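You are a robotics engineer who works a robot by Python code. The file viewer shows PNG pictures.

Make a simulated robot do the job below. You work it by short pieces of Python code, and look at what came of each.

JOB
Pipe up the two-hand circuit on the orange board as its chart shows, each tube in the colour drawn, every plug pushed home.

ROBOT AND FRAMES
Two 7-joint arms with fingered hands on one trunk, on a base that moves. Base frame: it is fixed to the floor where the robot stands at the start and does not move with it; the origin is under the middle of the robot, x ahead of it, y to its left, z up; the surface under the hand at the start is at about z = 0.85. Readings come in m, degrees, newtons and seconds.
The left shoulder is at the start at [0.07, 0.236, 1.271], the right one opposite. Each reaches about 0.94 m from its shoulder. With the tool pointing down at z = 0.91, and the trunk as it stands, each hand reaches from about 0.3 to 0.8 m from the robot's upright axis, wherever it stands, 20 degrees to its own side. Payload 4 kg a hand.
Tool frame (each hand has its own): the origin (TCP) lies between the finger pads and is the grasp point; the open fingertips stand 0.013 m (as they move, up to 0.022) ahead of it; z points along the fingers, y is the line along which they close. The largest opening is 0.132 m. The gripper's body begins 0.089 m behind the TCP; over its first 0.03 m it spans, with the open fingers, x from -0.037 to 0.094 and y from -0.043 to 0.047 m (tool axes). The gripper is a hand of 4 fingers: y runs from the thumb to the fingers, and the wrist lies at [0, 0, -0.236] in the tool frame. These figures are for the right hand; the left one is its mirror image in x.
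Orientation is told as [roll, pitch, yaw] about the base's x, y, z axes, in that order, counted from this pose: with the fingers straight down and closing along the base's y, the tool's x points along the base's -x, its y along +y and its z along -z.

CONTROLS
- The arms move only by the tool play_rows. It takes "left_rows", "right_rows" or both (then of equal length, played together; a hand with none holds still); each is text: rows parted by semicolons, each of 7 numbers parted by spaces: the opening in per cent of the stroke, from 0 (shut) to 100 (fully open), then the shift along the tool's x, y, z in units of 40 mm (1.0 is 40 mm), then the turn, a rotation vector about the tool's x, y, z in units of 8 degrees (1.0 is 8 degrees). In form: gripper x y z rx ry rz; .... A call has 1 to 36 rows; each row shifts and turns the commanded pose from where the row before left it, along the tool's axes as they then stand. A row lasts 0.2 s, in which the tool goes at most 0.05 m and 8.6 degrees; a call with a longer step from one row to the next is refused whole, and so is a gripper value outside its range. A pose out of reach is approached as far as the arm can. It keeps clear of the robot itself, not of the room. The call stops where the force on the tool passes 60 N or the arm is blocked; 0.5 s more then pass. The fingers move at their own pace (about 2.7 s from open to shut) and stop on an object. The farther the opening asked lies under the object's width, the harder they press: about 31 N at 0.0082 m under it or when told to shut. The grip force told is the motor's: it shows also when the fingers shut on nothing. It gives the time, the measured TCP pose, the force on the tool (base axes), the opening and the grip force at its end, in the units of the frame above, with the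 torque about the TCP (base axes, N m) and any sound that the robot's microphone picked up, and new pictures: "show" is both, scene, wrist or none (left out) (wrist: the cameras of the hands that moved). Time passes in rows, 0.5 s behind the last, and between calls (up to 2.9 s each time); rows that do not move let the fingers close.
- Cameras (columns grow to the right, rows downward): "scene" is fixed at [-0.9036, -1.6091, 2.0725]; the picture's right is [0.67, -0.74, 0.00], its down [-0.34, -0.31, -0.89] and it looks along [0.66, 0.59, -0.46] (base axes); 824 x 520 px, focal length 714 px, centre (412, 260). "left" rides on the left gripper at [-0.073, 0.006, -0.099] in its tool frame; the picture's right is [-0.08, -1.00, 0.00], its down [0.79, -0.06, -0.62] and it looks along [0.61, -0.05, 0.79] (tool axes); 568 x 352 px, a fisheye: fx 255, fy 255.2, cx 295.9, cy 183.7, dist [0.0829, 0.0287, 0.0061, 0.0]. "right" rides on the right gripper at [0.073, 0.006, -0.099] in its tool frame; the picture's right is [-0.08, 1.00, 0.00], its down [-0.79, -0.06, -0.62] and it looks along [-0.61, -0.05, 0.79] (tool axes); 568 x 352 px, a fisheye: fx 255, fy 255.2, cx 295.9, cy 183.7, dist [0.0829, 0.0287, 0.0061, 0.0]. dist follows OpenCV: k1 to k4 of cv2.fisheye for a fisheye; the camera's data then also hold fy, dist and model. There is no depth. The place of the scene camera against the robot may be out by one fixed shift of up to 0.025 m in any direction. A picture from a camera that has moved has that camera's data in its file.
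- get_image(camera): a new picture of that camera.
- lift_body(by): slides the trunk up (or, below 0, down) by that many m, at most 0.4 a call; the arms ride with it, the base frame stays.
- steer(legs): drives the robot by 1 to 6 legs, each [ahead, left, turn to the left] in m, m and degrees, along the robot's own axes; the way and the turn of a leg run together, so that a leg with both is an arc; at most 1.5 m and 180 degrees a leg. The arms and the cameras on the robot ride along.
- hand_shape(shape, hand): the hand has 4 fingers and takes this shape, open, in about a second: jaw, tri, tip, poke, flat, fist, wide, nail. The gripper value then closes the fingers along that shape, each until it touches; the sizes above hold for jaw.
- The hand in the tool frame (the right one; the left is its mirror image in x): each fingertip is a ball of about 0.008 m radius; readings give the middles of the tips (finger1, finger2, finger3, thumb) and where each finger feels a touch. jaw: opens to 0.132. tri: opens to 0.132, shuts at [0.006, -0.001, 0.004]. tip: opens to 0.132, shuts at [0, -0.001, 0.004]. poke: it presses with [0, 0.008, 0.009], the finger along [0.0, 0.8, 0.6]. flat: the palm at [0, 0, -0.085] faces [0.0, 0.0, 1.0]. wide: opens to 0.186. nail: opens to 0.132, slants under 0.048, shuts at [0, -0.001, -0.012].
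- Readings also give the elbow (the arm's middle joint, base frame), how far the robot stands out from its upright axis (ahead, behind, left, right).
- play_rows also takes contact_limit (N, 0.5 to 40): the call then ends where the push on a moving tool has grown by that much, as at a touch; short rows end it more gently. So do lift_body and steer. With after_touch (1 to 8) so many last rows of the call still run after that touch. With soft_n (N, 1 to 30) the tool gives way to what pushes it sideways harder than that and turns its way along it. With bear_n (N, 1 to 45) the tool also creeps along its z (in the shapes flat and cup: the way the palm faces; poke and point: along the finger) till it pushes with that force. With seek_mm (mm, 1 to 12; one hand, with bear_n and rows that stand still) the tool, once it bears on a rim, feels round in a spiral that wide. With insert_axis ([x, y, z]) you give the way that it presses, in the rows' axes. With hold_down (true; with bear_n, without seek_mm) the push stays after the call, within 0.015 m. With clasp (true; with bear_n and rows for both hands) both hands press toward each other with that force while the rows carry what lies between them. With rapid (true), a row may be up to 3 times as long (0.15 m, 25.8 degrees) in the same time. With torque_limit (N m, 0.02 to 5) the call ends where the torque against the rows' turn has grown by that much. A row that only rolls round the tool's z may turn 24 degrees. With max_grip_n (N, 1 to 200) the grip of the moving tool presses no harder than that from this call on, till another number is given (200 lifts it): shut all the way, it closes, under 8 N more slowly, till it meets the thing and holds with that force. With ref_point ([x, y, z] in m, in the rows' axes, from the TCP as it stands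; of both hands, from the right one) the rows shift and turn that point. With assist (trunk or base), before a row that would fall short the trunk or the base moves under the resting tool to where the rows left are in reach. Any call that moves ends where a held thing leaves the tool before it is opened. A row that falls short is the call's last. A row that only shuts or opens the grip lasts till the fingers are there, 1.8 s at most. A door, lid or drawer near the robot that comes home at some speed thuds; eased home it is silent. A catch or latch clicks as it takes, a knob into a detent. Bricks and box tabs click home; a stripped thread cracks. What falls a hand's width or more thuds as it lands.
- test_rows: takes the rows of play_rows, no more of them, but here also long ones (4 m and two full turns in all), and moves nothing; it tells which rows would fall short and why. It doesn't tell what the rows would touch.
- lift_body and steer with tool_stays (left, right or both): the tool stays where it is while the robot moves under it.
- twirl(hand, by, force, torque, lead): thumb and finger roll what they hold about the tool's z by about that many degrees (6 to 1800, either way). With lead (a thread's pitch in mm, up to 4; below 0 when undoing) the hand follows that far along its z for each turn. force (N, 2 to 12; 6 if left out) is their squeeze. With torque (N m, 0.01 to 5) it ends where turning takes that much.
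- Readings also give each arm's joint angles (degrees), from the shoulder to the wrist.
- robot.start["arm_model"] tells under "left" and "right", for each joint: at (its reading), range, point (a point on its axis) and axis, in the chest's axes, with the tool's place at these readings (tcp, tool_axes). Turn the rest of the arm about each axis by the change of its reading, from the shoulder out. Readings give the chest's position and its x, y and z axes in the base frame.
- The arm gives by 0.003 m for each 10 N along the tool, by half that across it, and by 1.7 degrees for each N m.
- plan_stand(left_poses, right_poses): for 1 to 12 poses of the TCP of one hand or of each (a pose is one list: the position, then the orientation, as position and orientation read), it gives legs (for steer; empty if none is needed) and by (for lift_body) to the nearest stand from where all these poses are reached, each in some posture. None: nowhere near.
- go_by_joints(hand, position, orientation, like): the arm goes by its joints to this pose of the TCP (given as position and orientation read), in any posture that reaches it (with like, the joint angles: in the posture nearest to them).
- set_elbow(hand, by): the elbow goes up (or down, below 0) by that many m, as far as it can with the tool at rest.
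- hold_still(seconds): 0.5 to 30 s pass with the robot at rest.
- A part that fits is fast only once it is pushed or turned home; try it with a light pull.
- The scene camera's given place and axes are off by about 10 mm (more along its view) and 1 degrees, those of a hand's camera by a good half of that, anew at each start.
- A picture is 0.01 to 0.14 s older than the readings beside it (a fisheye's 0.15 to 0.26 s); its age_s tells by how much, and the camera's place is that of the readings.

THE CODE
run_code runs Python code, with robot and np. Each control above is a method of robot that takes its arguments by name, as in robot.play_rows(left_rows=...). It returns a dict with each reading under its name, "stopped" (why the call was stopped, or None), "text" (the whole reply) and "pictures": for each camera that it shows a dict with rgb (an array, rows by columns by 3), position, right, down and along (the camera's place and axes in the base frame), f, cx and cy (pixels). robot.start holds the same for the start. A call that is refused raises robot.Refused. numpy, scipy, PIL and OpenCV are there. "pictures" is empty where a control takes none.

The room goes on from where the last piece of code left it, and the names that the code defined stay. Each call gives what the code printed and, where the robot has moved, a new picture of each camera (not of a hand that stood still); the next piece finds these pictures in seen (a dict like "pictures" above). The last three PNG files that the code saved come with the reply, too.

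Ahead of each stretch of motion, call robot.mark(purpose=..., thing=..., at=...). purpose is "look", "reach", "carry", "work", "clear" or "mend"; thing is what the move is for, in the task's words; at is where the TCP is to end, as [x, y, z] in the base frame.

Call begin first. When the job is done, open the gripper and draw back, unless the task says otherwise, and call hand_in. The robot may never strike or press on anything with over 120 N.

Request:
begin()

```text
The code runs in /workdir/runs/start0.
t: 0.0
left_position: [0.4424, 0.1993, 1.1254]
left_orientation: [0.1, 0.0, 0.2]
left_force: [-0.3, -0.6, 1.1]
left_wrist_torque: [0.0, 0.0, 0.0]
left_width: 0.132
left_finger_force: 0.1
left_shape: jaw
left_fingertips: [[-0.0231, 0.0742, 0.0042], [-0.0005, 0.0742, 0.0054], [0.023, 0.0743, 0.0047], [0.0005, -0.076, 0.0035]]
left_joint angles: [135.2, 41.0, -114.9, 121.0, -78.6, 31.5, -104.2]
left_elbow: [0.2782, 0.4407, 1.462]
right_position: [0.463, -0.2282, 1.1407]
right_orientation: [0.0, -0.1, 0.0]
right_force: [0.8, 0.3, 0.2]
right_wrist_torque: [-0.02, 0.0, 0.01]
right_width: 0.132
right_finger_force: 0.1
right_shape: jaw
right_fingertips: [[0.0236, 0.0742, 0.0046], [0.0004, 0.0746, 0.0043], [-0.0225, 0.0742, 0.0051], [-0.0001, -0.075, 0.004]]
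right_joint angles: [-27.5, 146.4, 40.1, 118.0, -60.5, 39.3, 72.2]
right_elbow: [0.2287, -0.4136, 1.5287]
trunk travel left (down, up): [-0.75, 0.19]
robot x, y, heading: [0.0011, 0.0012, 0.1]
stands out: [0.543, 0.288, 0.519, 0.492]
chest position: [0.0041, -0.0006, 1.2705]
chest axes: [[1.0, 0.0, -0.0031], [0.0, 1.0, 0.0], [0.0031, 0.0, 1.0]]
at 0 s; pictures: scene, right, left
```

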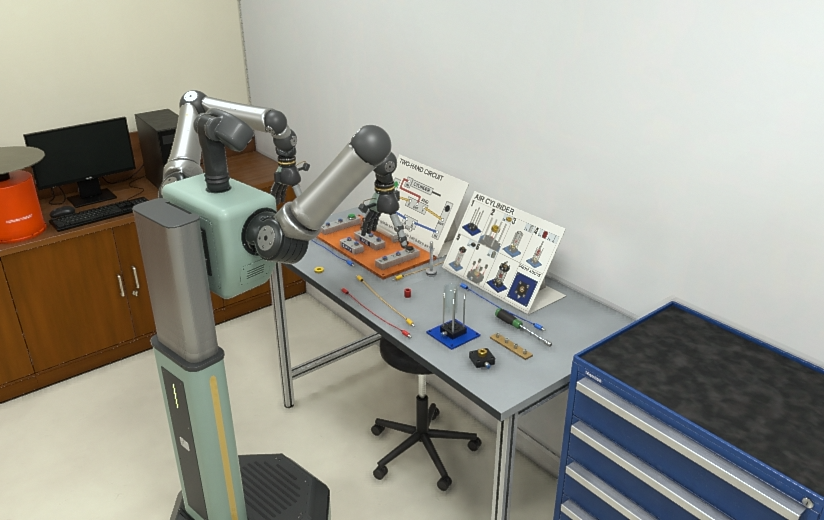

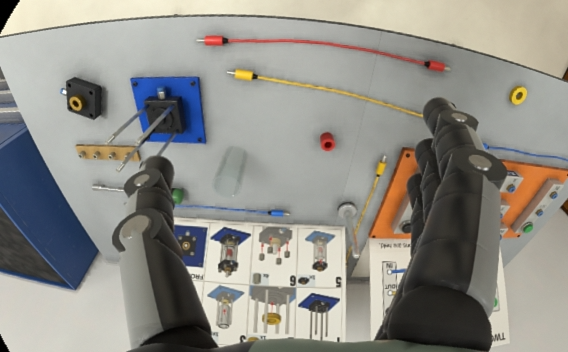

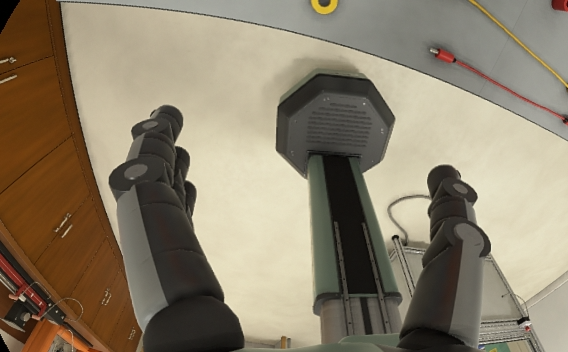

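```python
import numpy as np, cv2
from PIL import Image
print(robot.start.keys())
for k,v in robot.start['pictures'].items():
    print(k,{a:(b if a!='rgb' else b.shape) for a,b in v.items()})
print(robot.start['arm_model'])
def save(img,name,scale=1,box=None,rot=0):
    a=img
    if box is not None:
        a=a[box[1]:box[3],box[0]:box[2]]
    a=cv2.resize(a,None,fx=scale,fy=scale,interpolation=cv2.INTER_CUBIC)
    if rot: a=np.rot90(a,rot)
    Image.fromarray(np.ascontiguousarray(a)).save(name)
P=robot.start['pictures']
save(P['scene']['rgb'],'s1.png',5,(290,140,490,300))
save(P['scene']['rgb'],'s2.png',4,(290,220,580,390))
save(P['right']['rgb'],'r1.png',2.5,None,2)
```

```text
dict_keys(['stopped', 'text', 't', 'left_position', 'left_orientation', 'left_force', 'left_wrist_torque', 'left_width', 'left_finger_force', 'left_shape', 'left_fingertips', 'left_joint angles', 'left_elbow', 'right_position', 'right_orientation', 'right_force', 'right_wrist_torque', 'right_width', 'right_finger_force', 'right_shape', 'right_fingertips', 'right_joint angles', 'right_elbow', 'trunk travel left (down, up)', 'robot x, y, heading', 'stands out', 'chest position', 'chest axes', 'pictures', 'arm_model'])
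scene {'position': array([-0.9036, -1.6091,  2.0725]), 'right': array([ 0.6694, -0.7429,  0.    ]), 'down': array([-0.3418, -0.308 , -0.8878]), 'along': array([ 0.6595,  0.5944, -0.4601]), 'f': 714.3, 'cx': 412.0, 'cy': 260.0, 'age_s': 0.046, 'rgb': (520, 824, 3)}
right {'position': array([ 0.389 , -0.223 ,  1.2397]), 'right': array([0.0786, 0.997 , 0.0016]), 'down': array([ 0.785 , -0.0629,  0.6164]), 'along': array([ 0.6146, -0.0471, -0.7874]), 'f': 255.0, 'cx': 295.9, 'cy': 183.7, 'fy': 255.2, 'dist': array([0.0829, 0.0287, 0.0061, 0.    ]), 'model': 'fisheye', 'age_s': 0.197, 'rgb': (352, 568, 3)}
left {'position': array([0.5163, 0.2065, 1.2247]), 'right': array([ 7.790e-02, -9.969e-01, -9.000e-04]), 'down': array([-0.7846, -0.0619,  0.6169]), 'along': array([-0.6151, -0.0473, -0.787 ]), 'f': 255.0, 'cx': 295.9, 'cy': 183.7, 'fy': 255.2, 'dist': array([0.0829, 0.0287, 0.0061, 0.    ]), 'model': 'fisheye', 'age_s': 0.232, 'rgb': (352, 568, 3)}
{'left': {'at': [135.24, 41.02, -114.92, 121.03, -78.58, 31.5, -104.18], 'range': [[-66.0, 170.0], [-23.0, 147.0], [-147.0, 147.0], [2.0, 144.0], [-84.0, 84.0], [-115.0, 115.0], [-172.0, 172.0]], 'point': [[0.0661, 0.1622, 0.0005], [0.0661, 0.2355, 0.0005], [0.1213, 0.3038, 0.0565], [0.2726, 0.4419, 0.1912], [0.3943, 0.1895, 0.1609], [0.4344, 0.1996, 0.0941], [0.4347, 0.1996, 0.0391]], 'axis': [[0.0, -1.0, 0.0], [-0.7122, 0.0, 0.702], [-0.5296, -0.6563, -0.5374], [0.4518, 0.3179, -0.8335], [-0.8239, -0.2096, -0.5266], [-0.2459, 0.9693, -0.0011], [-0.0049, -0.0001, 1.0]], 'slides': [False, False, False, False, False, False, False], 'tcp': [0.4356, 0.1996, -0.1422], 'tool_axes': [[-1.0, -0.001, -0.0049], [-0.001, 1.0, 0.0001], [0.0049, 0.0001, -1.0]]}, 'right': {'at': [-27.51, 146.42, 40.07, 117.97, -60.51, 39.29, 72.19], 'range':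 [[-66.0, 170.0], [-23.0, 147.0], [-147.0, 147.0], [2.0, 144.0], [-84.0, 84.0], [-115.0, 115.0], [-172.0, 172.0]], 'point': [[0.0661, -0.1623, 0.0005], [0.0661, -0.2356, 0.0005], [0.106, -0.2932, 0.0776], [0.2255, -0.4108, 0.2565], [0.4069, -0.2129, 0.1705], [0.4545, -0.2281, 0.11], [0.4548, -0.2282, 0.055]], 'axis': [[0.0, -1.0, 0.0], [-0.8884, 0.0, 0.4592], [0.3826, -0.5531, 0.7401], [-0.3775, 0.6376, 0.6716], [0.7334, -0.2369, 0.6372], [0.3063, 0.9519, 0.0014], [0.0053, -0.0002, -1.0]], 'slides': [False, False, False, False, False, False, False], 'tcp': [0.4558, -0.2282, -0.1263], 'tool_axes': [[-1.0, 0.0005, -0.0053], [0.0005, 1.0, -0.0002], [0.0053, -0.0002, -1.0]]}}
at 0 s; pictures: s1.png, s2.png, r1.png
```

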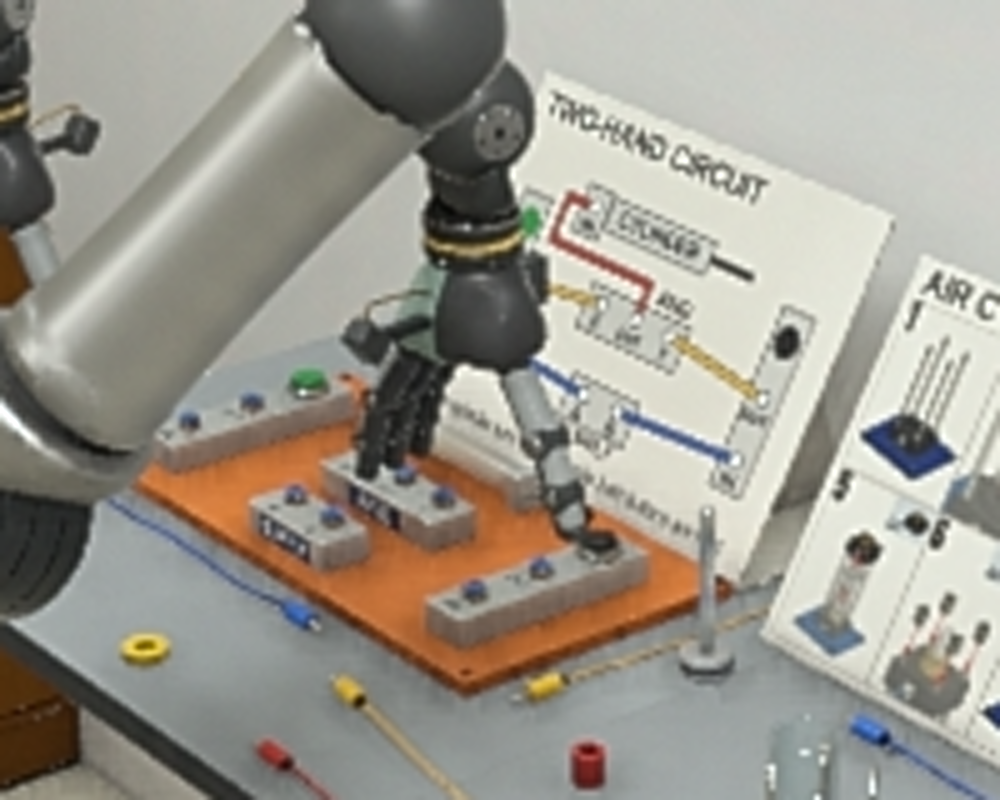

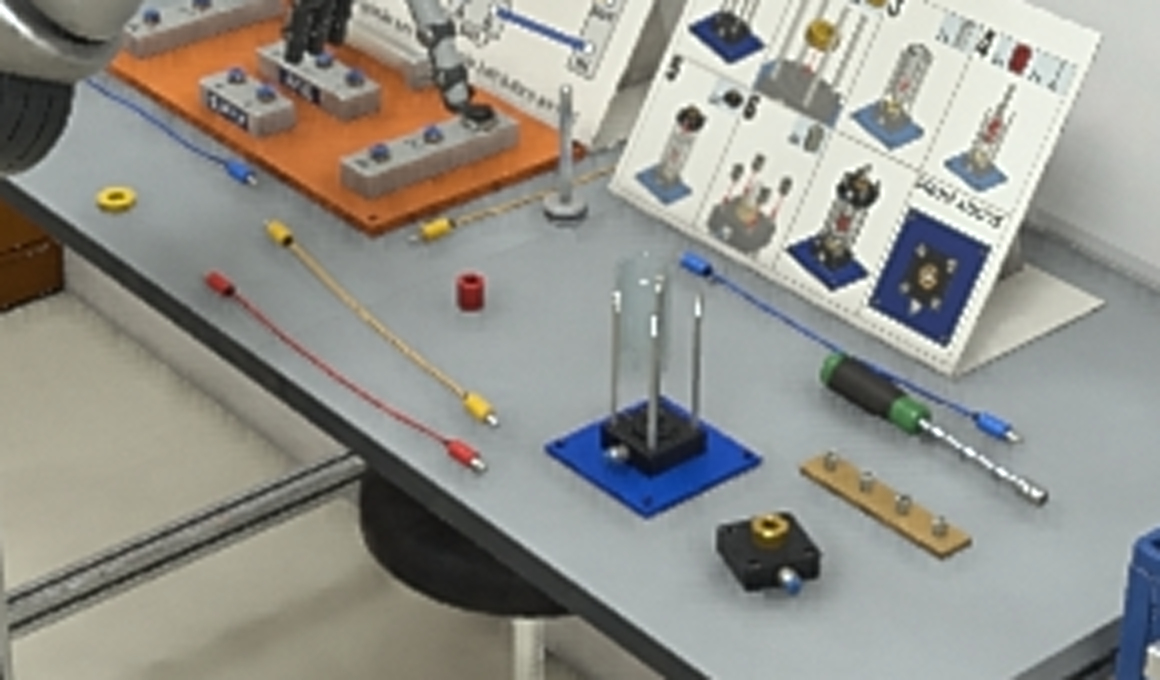

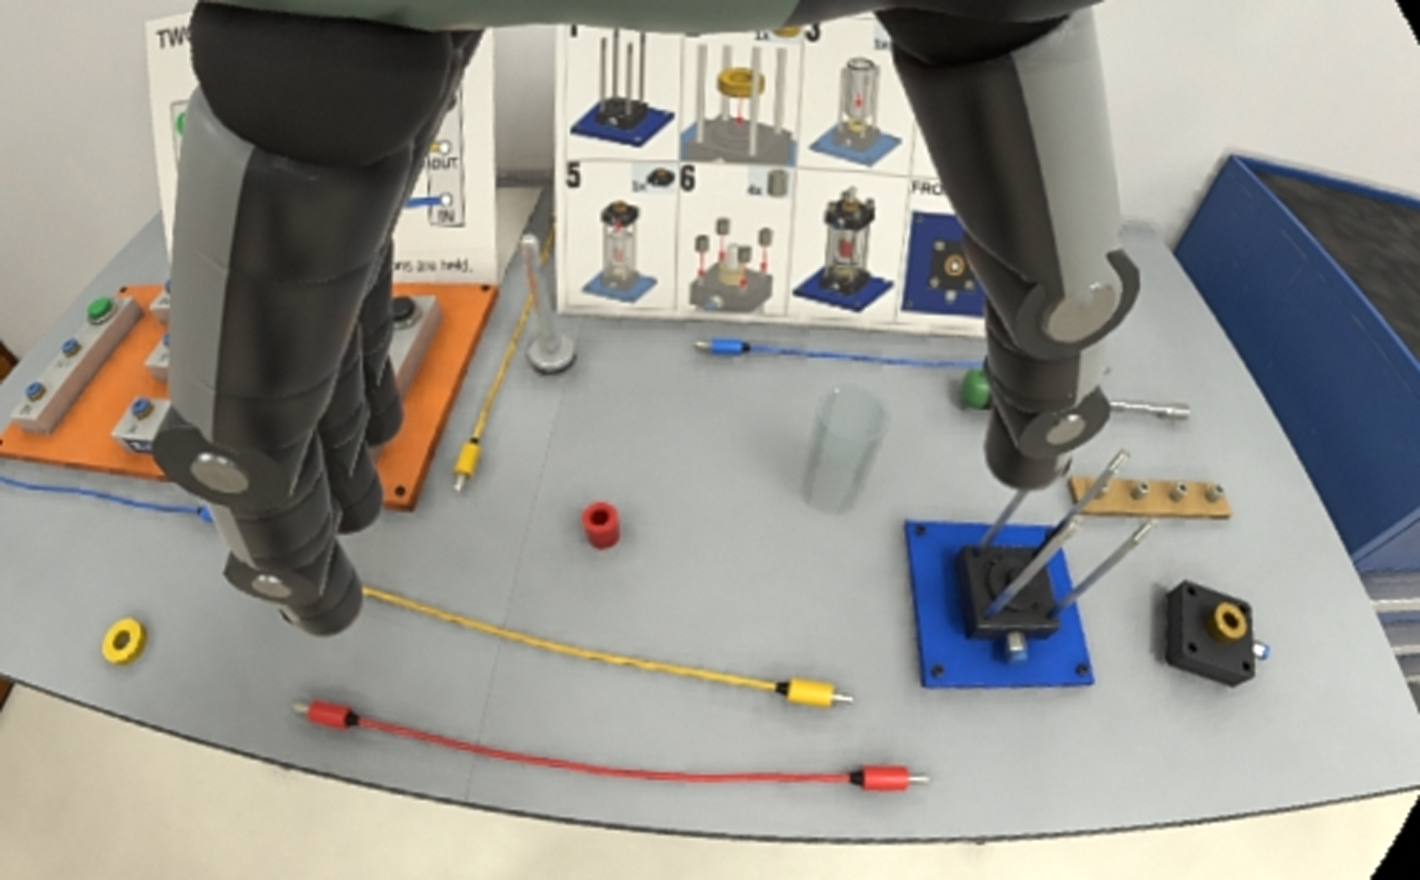

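```python
from scipy.spatial.transform import Rotation as Rot
def ray(cam,u,v):
    if cam.get('model')=='fisheye':
        K=np.array([[cam['f'],0,cam['cx']],[0,cam['fy'],cam['cy']],[0,0,1]])
        x=(u-cam['cx'])/cam['f']; y=(v-cam['cy'])/cam['fy']
        td=np.hypot(x,y); k=cam['dist']; t=td
        for _ in range(30):
            f=t*(1+k[0]*t**2+k[1]*t**4+k[2]*t**6+k[3]*t**8)-td
            df=1+3*k[0]*t**2+5*k[1]*t**4+7*k[2]*t**6+9*k[3]*t**8
            t-=f/df
        s=np.sin(t)/td if td>1e-9 else 1
        d=np.array([x*s,y*s,np.cos(t)])
    else:
        d=np.array([(u-cam['cx'])/cam['f'],(v-cam['cy'])/cam['f'],1.])
    w=d[0]*np.array(cam['right'])+d[1]*np.array(cam['down'])+d[2]*np.array(cam['along'])
    return np.array(cam['position']),w/np.linalg.norm(w)
def onz(cam,u,v,z):
    o,d=ray(cam,u,v); return o+d*(z-o[2])/d[2]
def proj(cam,p):
    p=np.asarray(p,float)
    q=p-np.array(cam['position'])
    x=q@np.array(cam['right']); y=q@np.array(cam['down']); z=q@np.array(cam['along'])
    if cam.get('model')=='fisheye':
        r=np.hypot(x,y); t=np.arctan2(r,z); k=cam['dist']
        td=t*(1+k[0]*t**2+k[1]*t**4+k[2]*t**6+k[3]*t**8)
        s=td/np.maximum(r,1e-12)
        return np.stack([cam['cx']+cam['f']*x*s,cam['cy']+cam['fy']*y*s],-1)
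    return np.stack([cam['cx']+cam['f']*x/z,cam['cy']+cam['f']*y/z],-1)
def tri(obs):
    A=np.zeros((3,3));b=np.zeros(3)
    for cam,u,v in obs:
        o,d=ray(cam,u,v); M=np.eye(3)-np.outer(d,d); A+=M;b+=M@o
    p=np.linalg.solve(A,b)
    return p,[np.round(proj(c,p)-[u,v],1).tolist() for c,u,v in obs]
np.set_printoptions(precision=4,suppress=True,linewidth=160)
S=P['scene'];R0=P['right'];L0=P['left']
def r1(u,v): return (567-((u+.5)/2.5-.5),351-((v+.5)/2.5-.5))
def s2(u,v): return (290+(u+.5)/4-.5,220+(v+.5)/4-.5)
def s1(u,v): return (290+(u+.5)/5-.5,140+(v+.5)/5-.5)
items={'redL':((328,714),(218,283)),'redR':((885,778),(462,453)),'yelR':((810,692),(480,407)),'yel2':((467,460),(436,229)),'blueR_L':((726,347),(696,265)),'ring':((124,640),(116,198)),'redcyl':((601,513),(470,279)),'pistontop':((529,240),(566,88)),'boardcorner':((413,506),(374,231)),'portGin':((36,391),None)}
for k,(a,b) in items.items():
    if b is None: continue
    print(k,tri([(R0,*r1(*a)),(S,*s2(*b))]),onz(R0,*r1(*a),0.856),onz(S,*s2(*b),0.856))
print(tri([(R0,*r1(328,714)),(L0,446,57)]))
print(tri([(R0,*r1(124,640)),(L0,324,3)]))
def ortho(cam,z,xr,yr,res=0.001):
    xs=np.arange(xr[1],xr[0],-res); ys=np.arange(yr[1],yr[0],-res)
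    X,Y=np.meshgrid(xs,ys,indexing='ij')
    uv=proj(cam,np.stack([X,Y,np.full_like(X,z)],-1)).astype(np.float32)
    return cv2.remap(cam['rgb'],uv[...,0],uv[...,1],cv2.INTER_CUBIC)
def orthog(cam,z,xr,yr,res=0.001,step=0.05):
    im=ortho(cam,z,xr,yr,res).copy()
    for x in np.arange(np.ceil(xr[0]/step)*step,xr[1],step):
        r=int(round((xr[1]-x)/res)); cv2.line(im,(0,r),(12,r),(255,0,255),1); cv2.putText(im,'%.2f'%x,(14,r+4),0,0.4,(255,0,255),1)
        for y in np.arange(np.ceil(yr[0]/step)*step,yr[1],step):
            c=int(round((yr[1]-y)/res)); cv2.circle(im,(c,r),1,(255,0,255),-1)
    for y in np.arange(np.ceil(yr[0]/step)*step,yr[1],step):
        c=int(round((yr[1]-y)/res)); cv2.line(im,(c,0),(c,12),(255,0,255),1); cv2.putText(im,'%.2f'%y,(c-16,24),0,0.4,(255,0,255),1)
    return im
Image.fromarray(orthog(S,0.85,(0.3,1.05),(-0.75,0.6))).save('o1.png')
Image.fromarray(orthog(R0,0.85,(0.3,1.05),(-0.75,0.6))).save('o2.png')
```

```text
redL (array([ 0.4757, -0.0422,  0.8879]), [[-8.8, 5.1], [-4.2, -1.1]]) [ 0.4752 -0.0119  0.856 ] [ 0.5169 -0.0162  0.856 ]
redR (array([ 0.4334, -0.3525,  0.8646]), [[-6.0, 11.3], [-5.7, 1.8]]) [ 0.4199 -0.343   0.856 ] [ 0.462  -0.3496  0.856 ]
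yelR (array([ 0.4904, -0.3185,  0.8633]), [[-6.0, 11.4], [-5.8, 2.2]]) [ 0.476 -0.308  0.856] [ 0.5205 -0.3154  0.856 ]
yel2 (array([ 0.6784, -0.0955,  0.8624]), [[-5.4, 9.3], [-5.3, 2.4]]) [ 0.6623 -0.0851  0.856 ] [ 0.712  -0.0893  0.856 ]
blueR_L (array([ 0.7965, -0.3004,  0.8469]), [[-1.6, 8.4], [-3.5, 4.3]]) [ 0.762  -0.2919  0.856 ] [ 0.8152 -0.3004  0.856 ]
ring (array([0.504 , 0.1053, 0.9058]), [[-5.4, 0.6], [-1.9, -1.5]]) [0.5197 0.1664 0.856 ] [0.5611 0.1651 0.856 ]
redcyl (array([ 0.6158, -0.1964,  0.8775]), [[-4.8, 9.5], [-4.8, 2.4]]) [ 0.6106 -0.1861  0.856 ] [ 0.6663 -0.1717  0.856 ]
pistontop (array([ 0.818 , -0.1384,  0.9565]), [[-0.0, 8.2], [-2.2, 4.0]]) [ 0.9325 -0.1117  0.856 ] [1.0055 0.0113 0.856 ]
boardcorner (array([ 0.6294, -0.0675,  0.8747]), [[-7.0, 8.4], [-5.4, 1.2]]) [ 0.6243 -0.0486  0.856 ] [ 0.6726 -0.051   0.856 ]
(array([ 0.4782, -0.0144,  0.859 ]), [[-0.8, 2.3], [-1.4, 2.2]])
(array([0.523 , 0.1713, 0.8509]), [[-0.4, 0.8], [-0.5, 1.2]])
at 0 s; pictures: o1.png, o2.png
```

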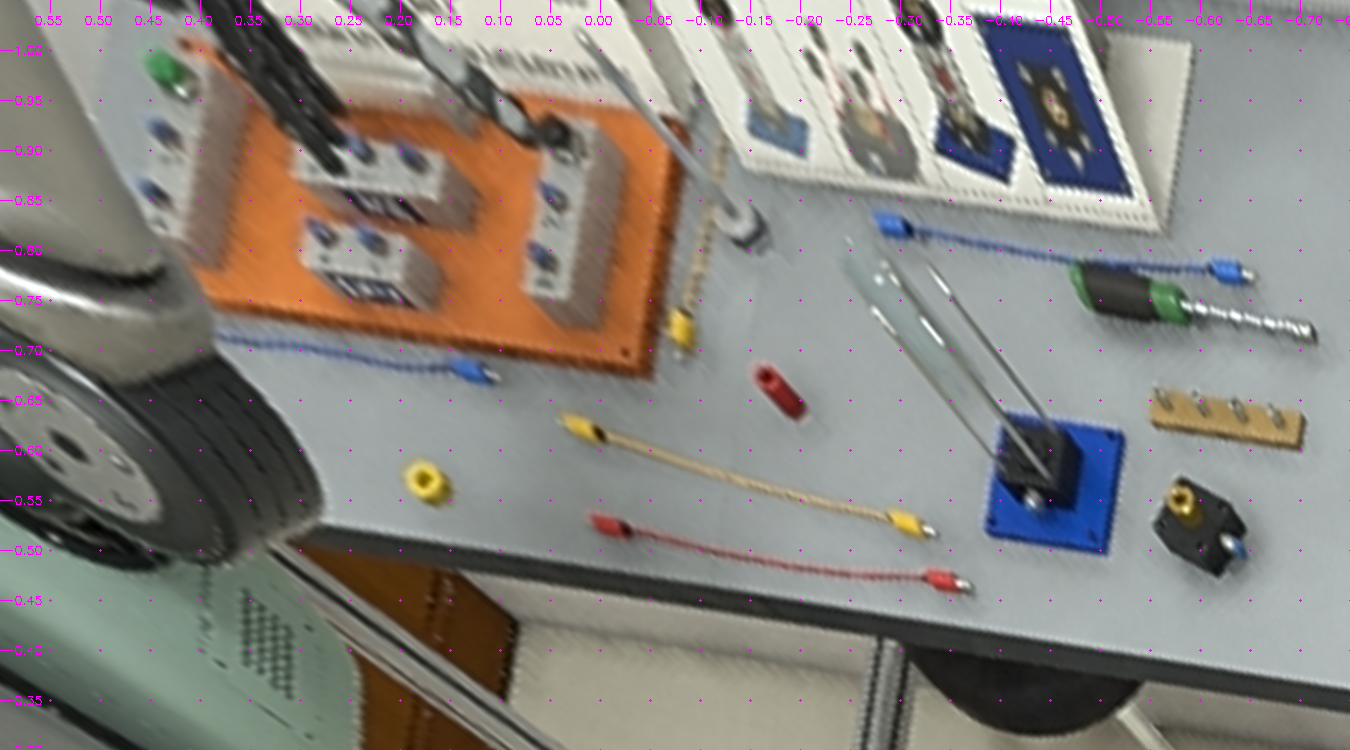

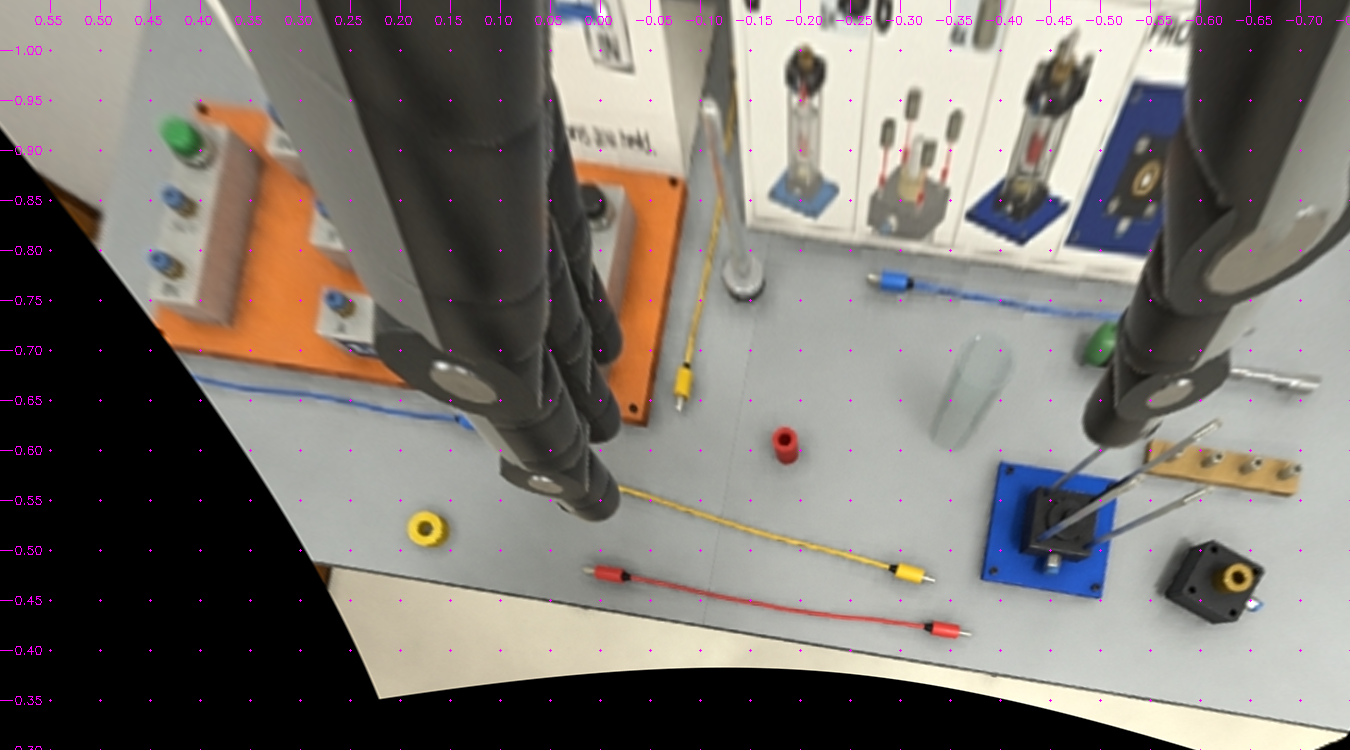

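```python
from scipy.optimize import least_squares
AM=robot.start['arm_model']
R_DOWN=np.diag([-1.,1,-1])
def ori2R(o): return Rot.from_euler('xyz',o,degrees=True).as_matrix()@R_DOWN
def R2ori(R): return Rot.from_matrix(R@R_DOWN.T).as_euler('xyz',degrees=True)
def fk(h,q,full=False):
    m=AM[h]; R=np.eye(3); t=np.zeros(3); pts=[];axs=[]
    for i in range(7):
        p=np.array(m['point'][i]);a=np.array(m['axis'][i]);a=a/np.linalg.norm(a)
        pts.append(R@p+t);axs.append(R@a)
        th=np.radians(q[i]-m['at'][i]);K=np.array([[0,-a[2],a[1]],[a[2],0,-a[0]],[-a[1],a[0],0]])
        Ri=np.eye(3)+np.sin(th)*K+(1-np.cos(th))*K@K
        t=R@(p-Ri@p)+t; R=R@Ri
    tcp=R@np.array(m['tcp'])+t; Rt=R@np.array(m['tool_axes']).T
    if full: return tcp,Rt,np.array(pts),np.array(axs)
    return tcp,Rt
def ik(h,p,R,q0,chest=np.array([0.004,0,1.2705]),yaw=0,iters=80,wn=0.3):
    Rc=Rot.from_euler('z',yaw,degrees=True).as_matrix()
    p=Rc.T@(np.array(p)-chest);R=Rc.T@R
    rg=np.array(AM[h]['range']);q=np.array(q0,float);mid=rg.mean(1);half=(rg[:,1]-rg[:,0])/2
    for it in range(iters):
        t,Rt,pts,axs=fk(h,q,True)
        e=np.r_[p-t,0.3*Rot.from_matrix(R@Rt.T).as_rotvec()]
        J=np.r_[np.cross(axs,t-pts).T,0.3*axs.T]
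        u=(q-mid)/half
        free=np.ones(7)
        for _ in range(3):
            Jf=J*free
            Jp=Jf.T@np.linalg.inv(Jf@Jf.T+1e-4*np.eye(6))
            dq=Jp@e
            if it<iters-8: dq=dq+(np.diag(free)-Jp@Jf)@(-wn*u**5*0.5)
            bad=((q<=rg[:,0]+1e-6)&(dq<0))|((q>=rg[:,1]-1e-6)&(dq>0))
            if not bad.any(): break
            free[bad]=0
        mx=np.abs(dq).max()
        if mx>0.25:dq*=0.25/mx
        q=np.clip(q+np.degrees(dq),rg[:,0],rg[:,1])
    t,Rt,pts,axs=fk(h,q,True)
    err=np.linalg.norm(p-t)+0.3*np.linalg.norm(Rot.from_matrix(R@Rt.T).as_rotvec())
    return q,err,(Rc@pts.T).T+chest
def iks(h,p,R,chest=np.array([0.004,0,1.2705]),yaw=0,n=14,seed=0):
    rs=np.random.RandomState(seed);rg=np.array(AM[h]['range']);out=[]
    for i in range(n):
        q0=AM[h]['at'] if i==0 else rs.uniform(rg[:,0],rg[:,1])
        q,e,pts=ik(h,p,R,q0,chest,yaw)
        if e<0.002 and not any(np.abs(q-o[0]).max()<20 for o in out):
            out.append((q,np.minimum(q-rg[:,0],rg[:,1]-q).min(),pts[3]))
    return out
Z=np.array([0,0,1.])
def unit(v): v=np.array(v,float); return v/np.linalg.norm(v)
def Rzc(h,z,c):
    z=unit(z);c=unit(c-(c@z)*z);x=c if h=='right' else -c
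    return np.column_stack([x,np.cross(z,x),z])
def Rgrasp(h,ang,th=30):
    a=np.array([np.cos(np.radians(ang)),np.sin(np.radians(ang)),0]);t=np.radians(th)
    return Rzc(h,a*np.sin(t)-Z*np.cos(t),-a)
def Rins(h,ang,th=30):
    d=np.array([np.cos(np.radians(ang)),np.sin(np.radians(ang)),0]);t=np.radians(th)
    return Rzc(h,d*np.cos(t)-Z*np.sin(t),Z)
def show(name,h,p,R,chest=np.array([0.004,0,1.2705]),yaw=0):
    print(name,h,p)
    for q,m,el in iks(h,p,R,chest,yaw): print('    ',np.round(q),round(m),np.round(el,2))
for nm,(u,v) in {'gIN':(36,391),'gOUT':(70,347),'supL':(140,408)}.items(): print(nm,[onz(R0,*r1(u,v),z) for z in (0.9,0.91)])
show('redL','left',[0.475,-0.01,0.86],Rgrasp('left',80))
show('redL','right',[0.475,-0.01,0.86],Rgrasp('right',80))
show('redR','right',[0.42,-0.345,0.86],Rgrasp('right',-95))
show('redR','left',[0.42,-0.345,0.86],Rgrasp('left',-95))
show('redR2','right',[0.47,-0.1,0.86],Rgrasp('right',-95))
show('blueAL','left',[0.67,0.46,0.86],Rgrasp('left',82))
show('insL','left',[0.87,0.26,0.93],Rins('left',-30))
show('insR','right',[0.79,0.18,0.93],Rins('right',30))
show('yelB','right',[0.662,-0.085,0.86],Rgrasp('right',172))
show('blueB','right',[0.765,-0.29,0.86],Rgrasp('right',82))
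```

```text
gIN [array([0.7346, 0.3483, 0.9   ]), array([0.7244, 0.3315, 0.91  ])]
gOUT [array([0.79  , 0.3399, 0.9   ]), array([0.7782, 0.3233, 0.91  ])]
supL [array([0.7013, 0.2007, 0.9   ]), array([0.6921, 0.1883, 0.91  ])]
redL left [0.475, -0.01, 0.86]
redL right [0.475, -0.01, 0.86]
     [ 64.  38. -82. 108. -58. -13. -21.] 26 [ 0.34 -0.42  1.15]
     [  10.   -8.  -23.  108.   61. -114.  158.] 1 [ 0.16 -0.18  0.94]
redR right [0.42, -0.345, 0.86]
redR left [0.42, -0.345, 0.86]
     [ 70. -21. -91.  58. -56.  -9. -24.] 2 [0.36 0.08 1.16]
redR2 right [0.47, -0.1, 0.86]
     [ 106.  -15. -142.   88.  -66.   25. -172.] 0 [ 0.39 -0.13  1.34]
blueAL left [0.67, 0.46, 0.86]
     [  63.  -10.   48.   43.   76.  -17. -114.] 8 [0.39 0.2  1.13]
     [ 42.  23. -13.  60. -41. -96.  28.] 19 [0.31 0.37 1.05]
     [ 42.  21. -29.  58.  47. -95. -45.] 20 [0.31 0.34 1.05]
     [  56.   -3.   21.   39.   81.  -42. -102.] 3 [0.38 0.23 1.1 ]
insL left [0.87, 0.26, 0.93]
     [  85.   30. -132.   46.   11.   15. -159.] 13 [0.38 0.39 1.22]
     [ 52.   2.  39.  39. -37. -48.  60.] 25 [0.36 0.27 1.08]
     [ 71. -11.  86.  44.  24. -58. -26.] 12 [0.4  0.2  1.16]
insR right [0.79, 0.18, 0.93]
     [  84.   -8. -123.   50.  -11.  -19. -148.] 15 [ 0.41 -0.16  1.22]
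     [ 45. -13. -38.  51.  -5. -35. 112.] 10 [ 0.33 -0.14  1.05]
yelB right [0.662, -0.085, 0.86]
blueB right [0.765, -0.29, 0.86]
at 0 s; pictures: none, as the robot has not moved
```

```python
import time
t0=time.time()
def best(h,p,R,chest,n=5,yaw=0):
    o=iks(h,p,R,np.array(chest),yaw,n=n)
    return max([m for q,m,e in o]) if o else -1
for h,ang in (('left',82),('right',-98)):
  for cz in (1.15,1.3,1.44):
    print(h,ang,cz)
    for x in (0.45,0.6):
        sg=1 if h=='left' else -1
        print('  x',x,[ (y,round(best(h,[x,sg*y,0.86],Rgrasp(h,ang),[0,0,cz],n=4))) for y in (0.0,0.15,0.3,0.45)])
print(time.time()-t0)
```

```text
left 82 1.15
  x 0.45 [(0.0, -1), (0.15, -1), (0.3, -1), (0.45, 7)]
  x 0.6 [(0.0, -1), (0.15, -1), (0.3, -1), (0.45, 0)]
left 82 1.3
  x 0.45 [(0.0, -1), (0.15, -1), (0.3, -1), (0.45, 8)]
  x 0.6 [(0.0, -1), (0.15, -1), (0.3, 6), (0.45, 5)]
left 82 1.44
  x 0.45 [(0.0, -1), (0.15, -1), (0.3, 17), (0.45, 0)]
  x 0.6 [(0.0, -1), (0.15, 14), (0.3, 0), (0.45, 8)]
right -98 1.15
  x 0.45 [(0.0, -1), (0.15, -1), (0.3, -1), (0.45, 4)]
  x 0.6 [(0.0, -1), (0.15, -1), (0.3, -1), (0.45, -1)]
right -98 1.3
  x 0.45 [(0.0, -1), (0.15, -1), (0.3, -1), (0.45, 0)]
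  x 0.6 [(0.0, -1), (0.15, -1), (0.3, -1), (0.45, 3)]
right -98 1.44
  x 0.45 [(0.0, -1), (0.15, 4), (0.3, -1), (0.45, 0)]
  x 0.6 [(0.0, -1), (0.15, 16), (0.3, 7), (0.45, 20)]
22.56607460975647
at 0 s; pictures: none, as the robot has not moved
```

```python
def bfk(h,Q):
    m=AM[h];N=len(Q);R=np.tile(np.eye(3),(N,1,1));t=np.zeros((N,3));pts=[];axs=[]
    for i in range(7):
        p=np.array(m['point'][i]);a=unit(m['axis'][i])
        pts.append(R@p+t);axs.append(R@a)
        th=np.radians(Q[:,i]-m['at'][i])[:,None,None];K=np.array([[0,-a[2],a[1]],[a[2],0,-a[0]],[-a[1],a[0],0]])
        Ri=np.eye(3)+np.sin(th)*K+(1-np.cos(th))*(K@K)
        t=np.einsum('nij,nj->ni',R,p-Ri@p)+t;R=R@Ri
    return R@np.array(m['tcp'])+t,R@np.array(m['tool_axes']).T,np.stack(pts,1),np.stack(axs,1)
def bik(h,Pt,Rt,Q0,iters=60,wn=0.2):
    rg=np.array(AM[h]['range']);mid=rg.mean(1);half=(rg[:,1]-rg[:,0])/2;Q=np.array(Q0,float)
    for it in range(iters):
        t,R,pts,axs=bfk(h,Q)
        e=np.concatenate([Pt-t,0.3*Rot.from_matrix(Rt@R.transpose(0,2,1)).as_rotvec()],1)
        J=np.concatenate([np.cross(axs,t[:,None]-pts),0.3*axs],2).transpose(0,2,1)
        u=(Q-mid)/half;free=np.ones_like(Q)
        for _ in range(2):
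            Jf=J*free[:,None];Jp=Jf.transpose(0,2,1)@np.linalg.inv(Jf@Jf.transpose(0,2,1)+1e-4*np.eye(6))
            dq=np.einsum('nij,nj->ni',Jp,e)
            if it<iters-5:
                g=-wn*u**7*free; dq+=g-np.einsum('nij,nj->ni',Jp@Jf,g)
            bad=((Q<=rg[:,0]+1e-6)&(dq<0))|((Q>=rg[:,1]-1e-6)&(dq>0));free[bad]=0
        dq*=np.minimum(1,0.3/(np.abs(dq).max(1,keepdims=True)+1e-9))
        Q=np.clip(Q+np.degrees(dq),rg[:,0],rg[:,1])
    t,R,pts,axs=bfk(h,Q)
    err=np.linalg.norm(Pt-t,axis=1)+0.3*np.linalg.norm(Rot.from_matrix(Rt@R.transpose(0,2,1)).as_rotvec(),axis=1)
    mg=np.minimum(Q-rg[:,0],rg[:,1]-Q).min(1)
    return Q,err,mg,pts
def bbest(h,Ps,Rs,n=12,up=True):
    rg=np.array(AM[h]['range']);rs=np.random.RandomState(0)
    Q0=rs.uniform(rg[:,0],rg[:,1],(n,7))
    if up: Q0=np.clip(np.array([100,30,-100,80,-40,0,0])+rs.randn(n,7)*[15,15,15,15,20,30,90],rg[:,0],rg[:,1])
    M=len(Ps);Q,err,mg,pts=bik(h,np.repeat(Ps,n,0),np.repeat(Rs,n,0),np.tile(Q0,(M,1)))
    sc=np.where(err<0.002,mg,-1).reshape(M,n);i=sc.argmax(1)
    return sc.max(1),Q.reshape(M,n,7)[np.arange(M),i]
t0=time.time()
angs=list(range(-120,121,30))
for th in (20,30):
 for cz in (1.27,1.44):
  print('left th',th,'cz',cz,'angs',angs)
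  for x in (0.45,0.6):
    for y in (-0.1,0.1,0.3,0.45):
        Ps=np.array([[x,y,0.86-cz]]*len(angs));Rs=np.array([Rgrasp('left',a,th) for a in angs])
        sc,Q=bbest('left',Ps,Rs,n=16,up=False)
        print('  ',x,y,np.round(sc).astype(int), np.round(Q[7]).astype(int) if sc[7]>=0 else '')
print(time.time()-t0)
```

```text
left th 20 cz 1.27 angs [-120, -90, -60, -30, 0, 30, 60, 90, 120]
   0.45 -0.1 [24 26 29 19  9  2 -1 -1 -1] 
   0.45 0.1 [22 25 24 21 11  2 -1  0 16] [ 109   -5 -137  101  -59   14 -172]
   0.45 0.3 [17 23 28 21 18 12  2 -1  0] 
   0.45 0.45 [13 18 28 34 28 22  9  4  0] [-62 137  23 108 -57  -5 146]
   0.6 -0.1 [10 24 26 23 14  8  2 -1 -1] 
   0.6 0.1 [19 24 26 25 17 11  5 -1 -1] 
   0.6 0.3 [15 22 28 28 25 17  8  1 -1] [  30   14  -18   84    2 -114    7]
   0.6 0.45 [ 9 17 24 30 30 23 15  8 15] [  29   18    3   79  -18 -107    6]
left th 20 cz 1.44 angs [-120, -90, -60, -30, 0, 30, 60, 90, 120]
   0.45 -0.1 [24 32 33 30 25 17 10  3 -1] [ 29 -20 -52  48  -7 -97  59]
   0.45 0.1 [30 38 44 38 39 30 18 11  7] [  15    7  -46   84    6 -104   36]
   0.45 0.3 [28 40 49 43 39 39 28 17 10] [  6  22 -33  92  37 -98  -6]
   0.45 0.45 [26 37 49 50 48 47 38 27 17] [  3  18  -9  85  53 -88 -45]
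   0.6 -0.1 [-1  8 18 19 13  3 -1 -1 -1] 
   0.6 0.1 [19 32 35 36 39 34 26 17 10] [ 37  -6 -36  44  -5 -89  35]
   0.6 0.3 [26 33 43 47 45 40 31 31 26] [ 37  15 -26  49 -53 -81  65]
   0.6 0.45 [-1 12 34 48 49 45 40 36 26] [ 38  26 -23  44 -48 -71  50]
left th 30 cz 1.27 angs [-120, -90, -60, -30, 0, 30, 60, 90, 120]
   0.45 -0.1 [27 33 35 26 14  1 -1 -1 -1] 
   0.45 0.1 [26 32 22 16 16  5 -1  0  9] [ 107  -15 -140   93  -66   21 -172]
   0.45 0.3 [17 29 28 19 13 14  3  0  0] [  98   25 -129  107  -84   -8  171]
   0.45 0.45 [10 20 38 32 25 21 15  1 -1] [   2   29   -3  112   -2 -114    4]
   0.6 -0.1 [13 30 34 29 19 12  0 -1 -1] 
   0.6 0.1 [23 30 34 33 27 15  4 -1  5] 
   0.6 0.3 [13 26 39 43 35 23 10  0  1] [  33   17  -29   82    0 -115   16]
   0.6 0.45 [ 9 19 33 44 44 31 19  8 15] [  30   27  -21   80   12 -107   -6]
left th 30 cz 1.44 angs [-120, -90, -60, -30, 0, 30, 60, 90, 120]
   0.45 -0.1 [27 38 41 37 29 18  6 -1 -1] 
   0.45 0.1 [33 46 45 39 39 30 15  7  3] [  21    5  -54   76    1 -108   46]
   0.45 0.3 [28 33 50 42 36 38 28 13  6] [  13   27  -47   89   29 -102   11]
   0.45 0.45 [24 32 47 55 47 43 43 25 14] [  6  29  -9  85 -52 -90  58]
   0.6 -0.1 [-1 14 28 27 19  4 -1 -1 -1] 
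   0.6 0.1 [14 42 48 55 48 38 23 12 -1] [ 45 -11 -45  27  -7 -87  44]
   0.6 0.3 [-1 30 46 49 54 52 36 32 22] [ 42  13 -40  43 -52 -82  73]
   0.6 0.45 [-1 -1 32 53 50 54 48 36 -1] [ 42  26 -40  42 -48 -71  61]
11.824177742004395
at 0 s; pictures: none, as the robot has not moved
```

```python
ST=dict(robot.start)
LOG=[]
def upd(r,quiet=False,keys=None):
    ST.update({k:v for k,v in r.items() if k not in('pictures','text')})
    for k,v in r.get('pictures',{}).items(): LOG.append((k,v,dict(ST)))
    if not quiet:
        print('t',r.get('t'),'stopped',r.get('stopped'))
        for h in (keys or ('left','right')):
            if h+'_position' in r: print(' ',h,r[h+'_position'],r[h+'_orientation'],'F',r[h+'_force'],'T',r[h+'_wrist_torque'],'w',r[h+'_width'],'g',r[h+'_finger_force'],'q',np.round(r[h+'_joint angles']).astype(int).tolist())
        extra={k:v for k,v in r.items() if k not in robot.start and k not in('pictures','text')}
        if extra: print('  ',extra)
    return r
robot.mark(purpose='reach',thing='plugs of the red tube',at=[0.475,-0.01,0.86])
r=upd(robot.hand_shape(shape='tip',hand='left'))
r=upd(robot.hand_shape(shape='tip',hand='right'))
print(r['text'])
```

```text
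t 0.9 stopped None
  left [0.4423, 0.1994, 1.1257] [0.1, 0.0, 0.2] F [-0.8, 0.0, 0.1] T [0.0, 0.0, -0.02] w 0.1321 g 0.0 q [135, 41, -115, 121, -79, 32, -104]
  right [0.4628, -0.2281, 1.141] [0.0, 0.0, 0.0] F [0.0, -0.3, 0.8] T [0.01, -0.02, 0.02] w 0.132 g 0.1 q [-28, 146, 40, 118, -60, 39, 72]
t 1.8 stopped None
  left [0.4423, 0.1994, 1.1257] [0.1, 0.0, 0.2] F [-0.4, 0.6, -0.3] T [0.02, 0.0, 0.01] w 0.1321 g 0.0 q [135, 41, -115, 121, -79, 32, -104]
  right [0.4628, -0.2281, 1.141] [0.0, 0.0, 0.0] F [-0.6, 0.3, 0.0] T [-0.04, 0.03, 0.01] w 0.1321 g 0.2 q [-28, 146, 40, 118, -60, 39, 72]
t: 1.8
left_position: [0.4423, 0.1994, 1.1257]
left_orientation: [0.1, 0.0, 0.2]
left_force: [-0.4, 0.6, -0.3]
left_wrist_torque: [0.02, 0.0, 0.01]
left_width: 0.1321
left_finger_force: 0.0
left_shape: tip
left_fingertips: [[-0.0233, 0.1023, -0.0111], [-0.0005, 0.0742, 0.0054], [0.023, 0.103, -0.0107], [-0.0005, -0.076, 0.0046]]
left_joint angles: [135.3, 41.0, -114.9, 121.0, -78.6, 31.6, -104.2]
left_elbow: [0.2782, 0.4407, 1.462]
right_position: [0.4628, -0.2281, 1.141]
right_orientation: [0.0, 0.0, 0.0]
right_force: [-0.6, 0.3, 0.0]
right_wrist_torque: [-0.04, 0.03, 0.01]
right_width: 0.1321
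right_finger_force: 0.2
right_shape: tip
right_fingertips: [[0.0235, 0.0999, -0.0106], [0.0004, 0.0746, 0.0043], [-0.0233, 0.1, -0.0102], [0.0003, -0.0754, 0.0038]]
right_joint angles: [-27.5, 146.5, 40.1, 117.9, -60.5, 39.4, 72.2]
right_elbow: [0.2287, -0.4136, 1.5287]
trunk travel left (down, up): [-0.75, 0.19]
robot x, y, heading: [0.0011, 0.0012, 0.1]
stands out: [0.543, 0.288, 0.519, 0.492]
chest position: [0.0041, -0.0007, 1.2705]
chest axes: [[1.0, 0.0, -0.0031], [0.0, 1.0, 0.0], [0.0031, 0.0, 1.0]]
at 2 s; pictures: scene
```

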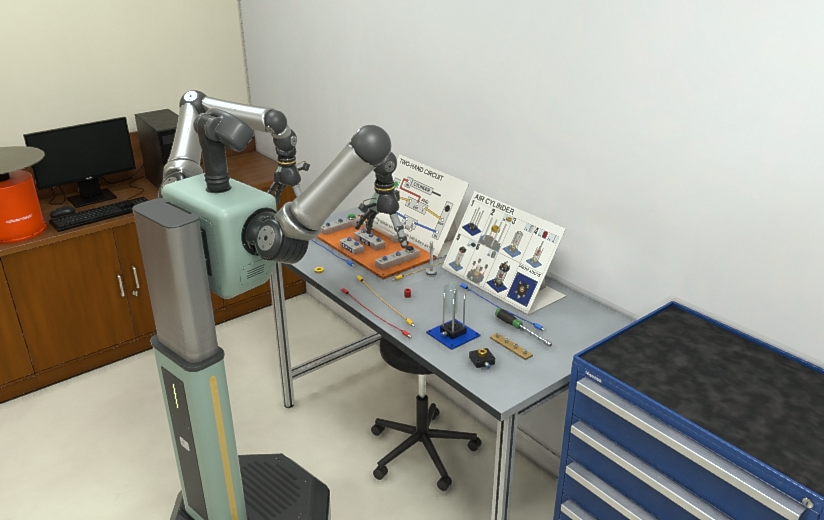

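```python
def pic(cam):
    r=robot.get_image(camera=cam)
    p=r['pictures'][cam]; LOG.append((cam,p,dict(ST))); return p
p=pic('right')
save(p['rgb'],'r1.png',2.5,None,2)
```

```text
at 2 s; pictures: r1.png
```

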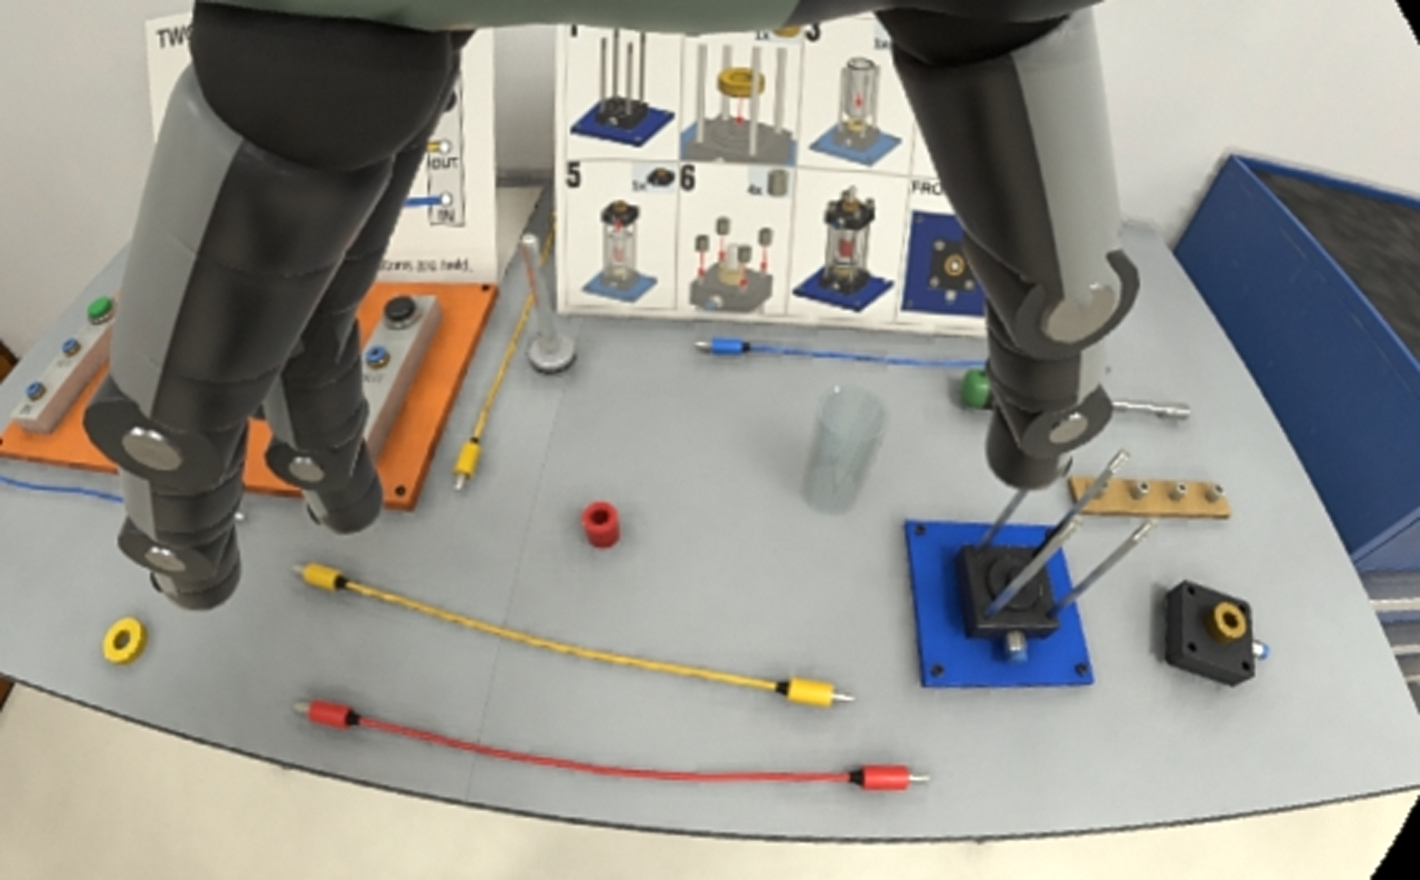

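```python
def rel(p,R,stand):
    x,y,yaw,cz=stand;Rc=Rot.from_euler('z',yaw,degrees=True).as_matrix()
    return Rc.T@(np.array(p)-[x+0.003,y,cz]),Rc.T@R
LOW=np.array([30,5,-40,60,0,-85,50.])
def evalstands(tasks,stands,seed=LOW,n=4):
    rs=np.random.RandomState(1);res=[];Qs=[]
    for h,p,R in tasks:
        pr=[rel(p,R,s) for s in stands]
        Ps=np.array([a for a,b in pr]);Rs=np.array([b for a,b in pr])
        Q0=seed+rs.randn(n,7)*[10,8,15,10,20,10,25]
        Q,err,mg,pts=bik(h,np.repeat(Ps,n,0),np.repeat(Rs,n,0),np.tile(Q0,(len(stands),1)))
        sc=np.where(err<0.002,mg,-1).reshape(len(stands),n);i=sc.argmax(1)
        res.append(sc.max(1));Qs.append(Q.reshape(len(stands),n,7)[np.arange(len(stands)),i])
    return np.array(res).T,np.array(Qs).transpose(1,0,2)
TH=25
import itertools
tasks=[('left',[0.475,-0.01,0.86],Rgrasp('left',80,TH)),('right',[0.42,-0.345,0.86],Rgrasp('right',-96,TH))]
stands=list(itertools.product([-0.12,-0.06,0],[-0.2,-0.14,-0.08,0],[-16,-8,0],[1.38,1.44]))
sc,Q=evalstands(tasks,stands)
for i in np.argsort(-sc.min(1))[:12]: print(stands[i],sc[i].round(),Q[i].round().astype(int).tolist())
tasks=[('left',[0.87,0.24,0.93],Rins('left',-25,TH)),('right',[0.775,0.165,0.93],Rins('right',15,TH))]
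stands=list(itertools.product([0,0.08,0.16],[0.0,0.1,0.2],[-8,8],[1.3,1.38,1.44]))
sc,Q=evalstands(tasks,stands,np.array([45,-5,-35,50,-5,-35,100.]))
for i in np.argsort(-sc.min(1))[:12]: print(stands[i],sc[i].round(),Q[i].round().astype(int).tolist())
for nm,uv in {'stool':(423,440),'w1':(378,430),'w2':(380,474),'w3':(443,485),'w4':(474,447),'legL':(289,408),'cab':(560,519)}.items(): print(nm,onz(S,*uv,0.02))
```

```text
(-0.12, -0.08, -8, 1.44) [22. 21.] [[34, 2, -36, 53, -30, -93, 56], [30, 6, -34, 60, -26, -94, 50]]
(-0.12, 0, -16, 1.44) [20. 28.] [[35, 0, -34, 51, -27, -95, 59], [38, 5, -38, 49, -31, -86, 49]]
(-0.12, -0.14, -8, 1.44) [21. 20.] [[30, 8, -31, 61, -33, -94, 54], [32, 1, -38, 57, -23, -95, 52]]
(-0.12, -0.2, -8, 1.44) [22. 18.] [[26, 13, -26, 66, -35, -93, 51], [33, -5, -44, 52, -7, -96, 44]]
(-0.12, -0.08, -16, 1.44) [18. 21.] [[26, 9, -27, 64, -29, -97, 55], [36, -2, -43, 50, -14, -90, 39]]
(-0.06, 0, -8, 1.44) [17. 19.] [[30, -4, -42, 57, -21, -98, 57], [17, 17, -34, 79, 8, -96, 17]]
(-0.06, -0.2, -16, 1.44) [16. 16.] [[7, 22, -25, 90, 6, -99, 22], [28, -7, -57, 60, 10, -99, 31]]
(-0.12, -0.08, 0, 1.44) [16. 17.] [[39, -7, -45, 42, -11, -88, 39], [22, 13, -28, 72, -9, -98, 36]]
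(-0.12, -0.14, 0, 1.44) [24. 16.] [[36, 1, -41, 51, -24, -90, 46], [24, 8, -34, 68, -7, -99, 40]]
(-0.12, -0.2, 0, 1.44) [26. 15.] [[34, 7, -36, 55, -35, -89, 52], [27, 2, -36, 62, -17, -100, 52]]
(-0.12, -0.14, -16, 1.44) [18. 15.] [[20, 15, -30, 73, 5, -97, 24], [37, -8, -47, 45, -12, -91, 42]]
(-0.06, -0.08, -8, 1.44) [15. 15.] [[23, 6, -42, 72, -5, -100, 39], [19, 11, -37, 78, -8, -100, 37]]
(0.16, 0.1, 8, 1.38) [37. 37.] [[22, 14, -29, 75, -18, -18, 113], [13, 14, -57, 93, 40, -37, 107]]
(0.16, 0.2, -8, 1.3) [41. 36.] [[11, 18, -18, 99, -12, -37, 115], [15, 13, -50, 103, 18, -45, 107]]
(0.16, 0.1, 8, 1.3) [35. 37.] [[21, 12, -20, 87, -27, -31, 114], [20, 18, -62, 104, 47, -51, 103]]
(0.16, 0.2, -8, 1.38) [43. 35.] [[12, 20, -27, 88, -3, -26, 116], [12, 12, -51, 92, 18, -32, 108]]
(0.16, 0.1, 8, 1.44) [36. 34.] [[24, 13, -35, 63, -13, -9, 112], [11, 11, -54, 82, 36, -28, 110]]
(0.16, 0.2, -8, 1.44) [42. 32.] [[13, 19, -31, 77, 0, -16, 116], [11, 9, -51, 81, 18, -23, 108]]
(0.08, 0.1, 8, 1.3) [31. 35.] [[35, 8, -23, 65, -26, -23, 113], [21, 12, -47, 93, 28, -46, 108]]
(0.16, 0.2, 8, 1.38) [31. 41.] [[25, 8, -40, 73, -7, -22, 113], [3, 25, -44, 103, 28, -35, 111]]
(0.08, 0.1, 8, 1.38) [31. 32.] [[37, 8, -31, 51, -19, -10, 111], [18, 9, -46, 81, 27, -34, 110]]
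(0.16, 0.2, 8, 1.3) [30. 29.] [[24, 7, -34, 85, -13, -34, 114], [7, 28, -44, 115, 30, -47, 109]]
(0.08, 0.2, -8, 1.3) [37. 29.] [[23, 14, -16, 82, -16, -33, 113], [22, 6, -43, 89, 8, -40, 110]]
(0.16, 0.2, 8, 1.44) [29. 44.] [[26, 6, -44, 60, -3, -12, 113], [2, 21, -43, 92, 26, -25, 112]]
stool [ 0.8483 -0.0923  0.02  ]
w1 [0.7665 0.092  0.02  ]
w2 [ 0.5864 -0.0956  0.02  ]
w3 [ 0.7081 -0.3185  0.02  ]
w4 [ 0.958  -0.2775  0.02  ]
legL [0.6051 0.4895 0.02  ]
cab [ 0.8661 -0.7461  0.02  ]
at 2 s; pictures: none, as the robot has not moved
```

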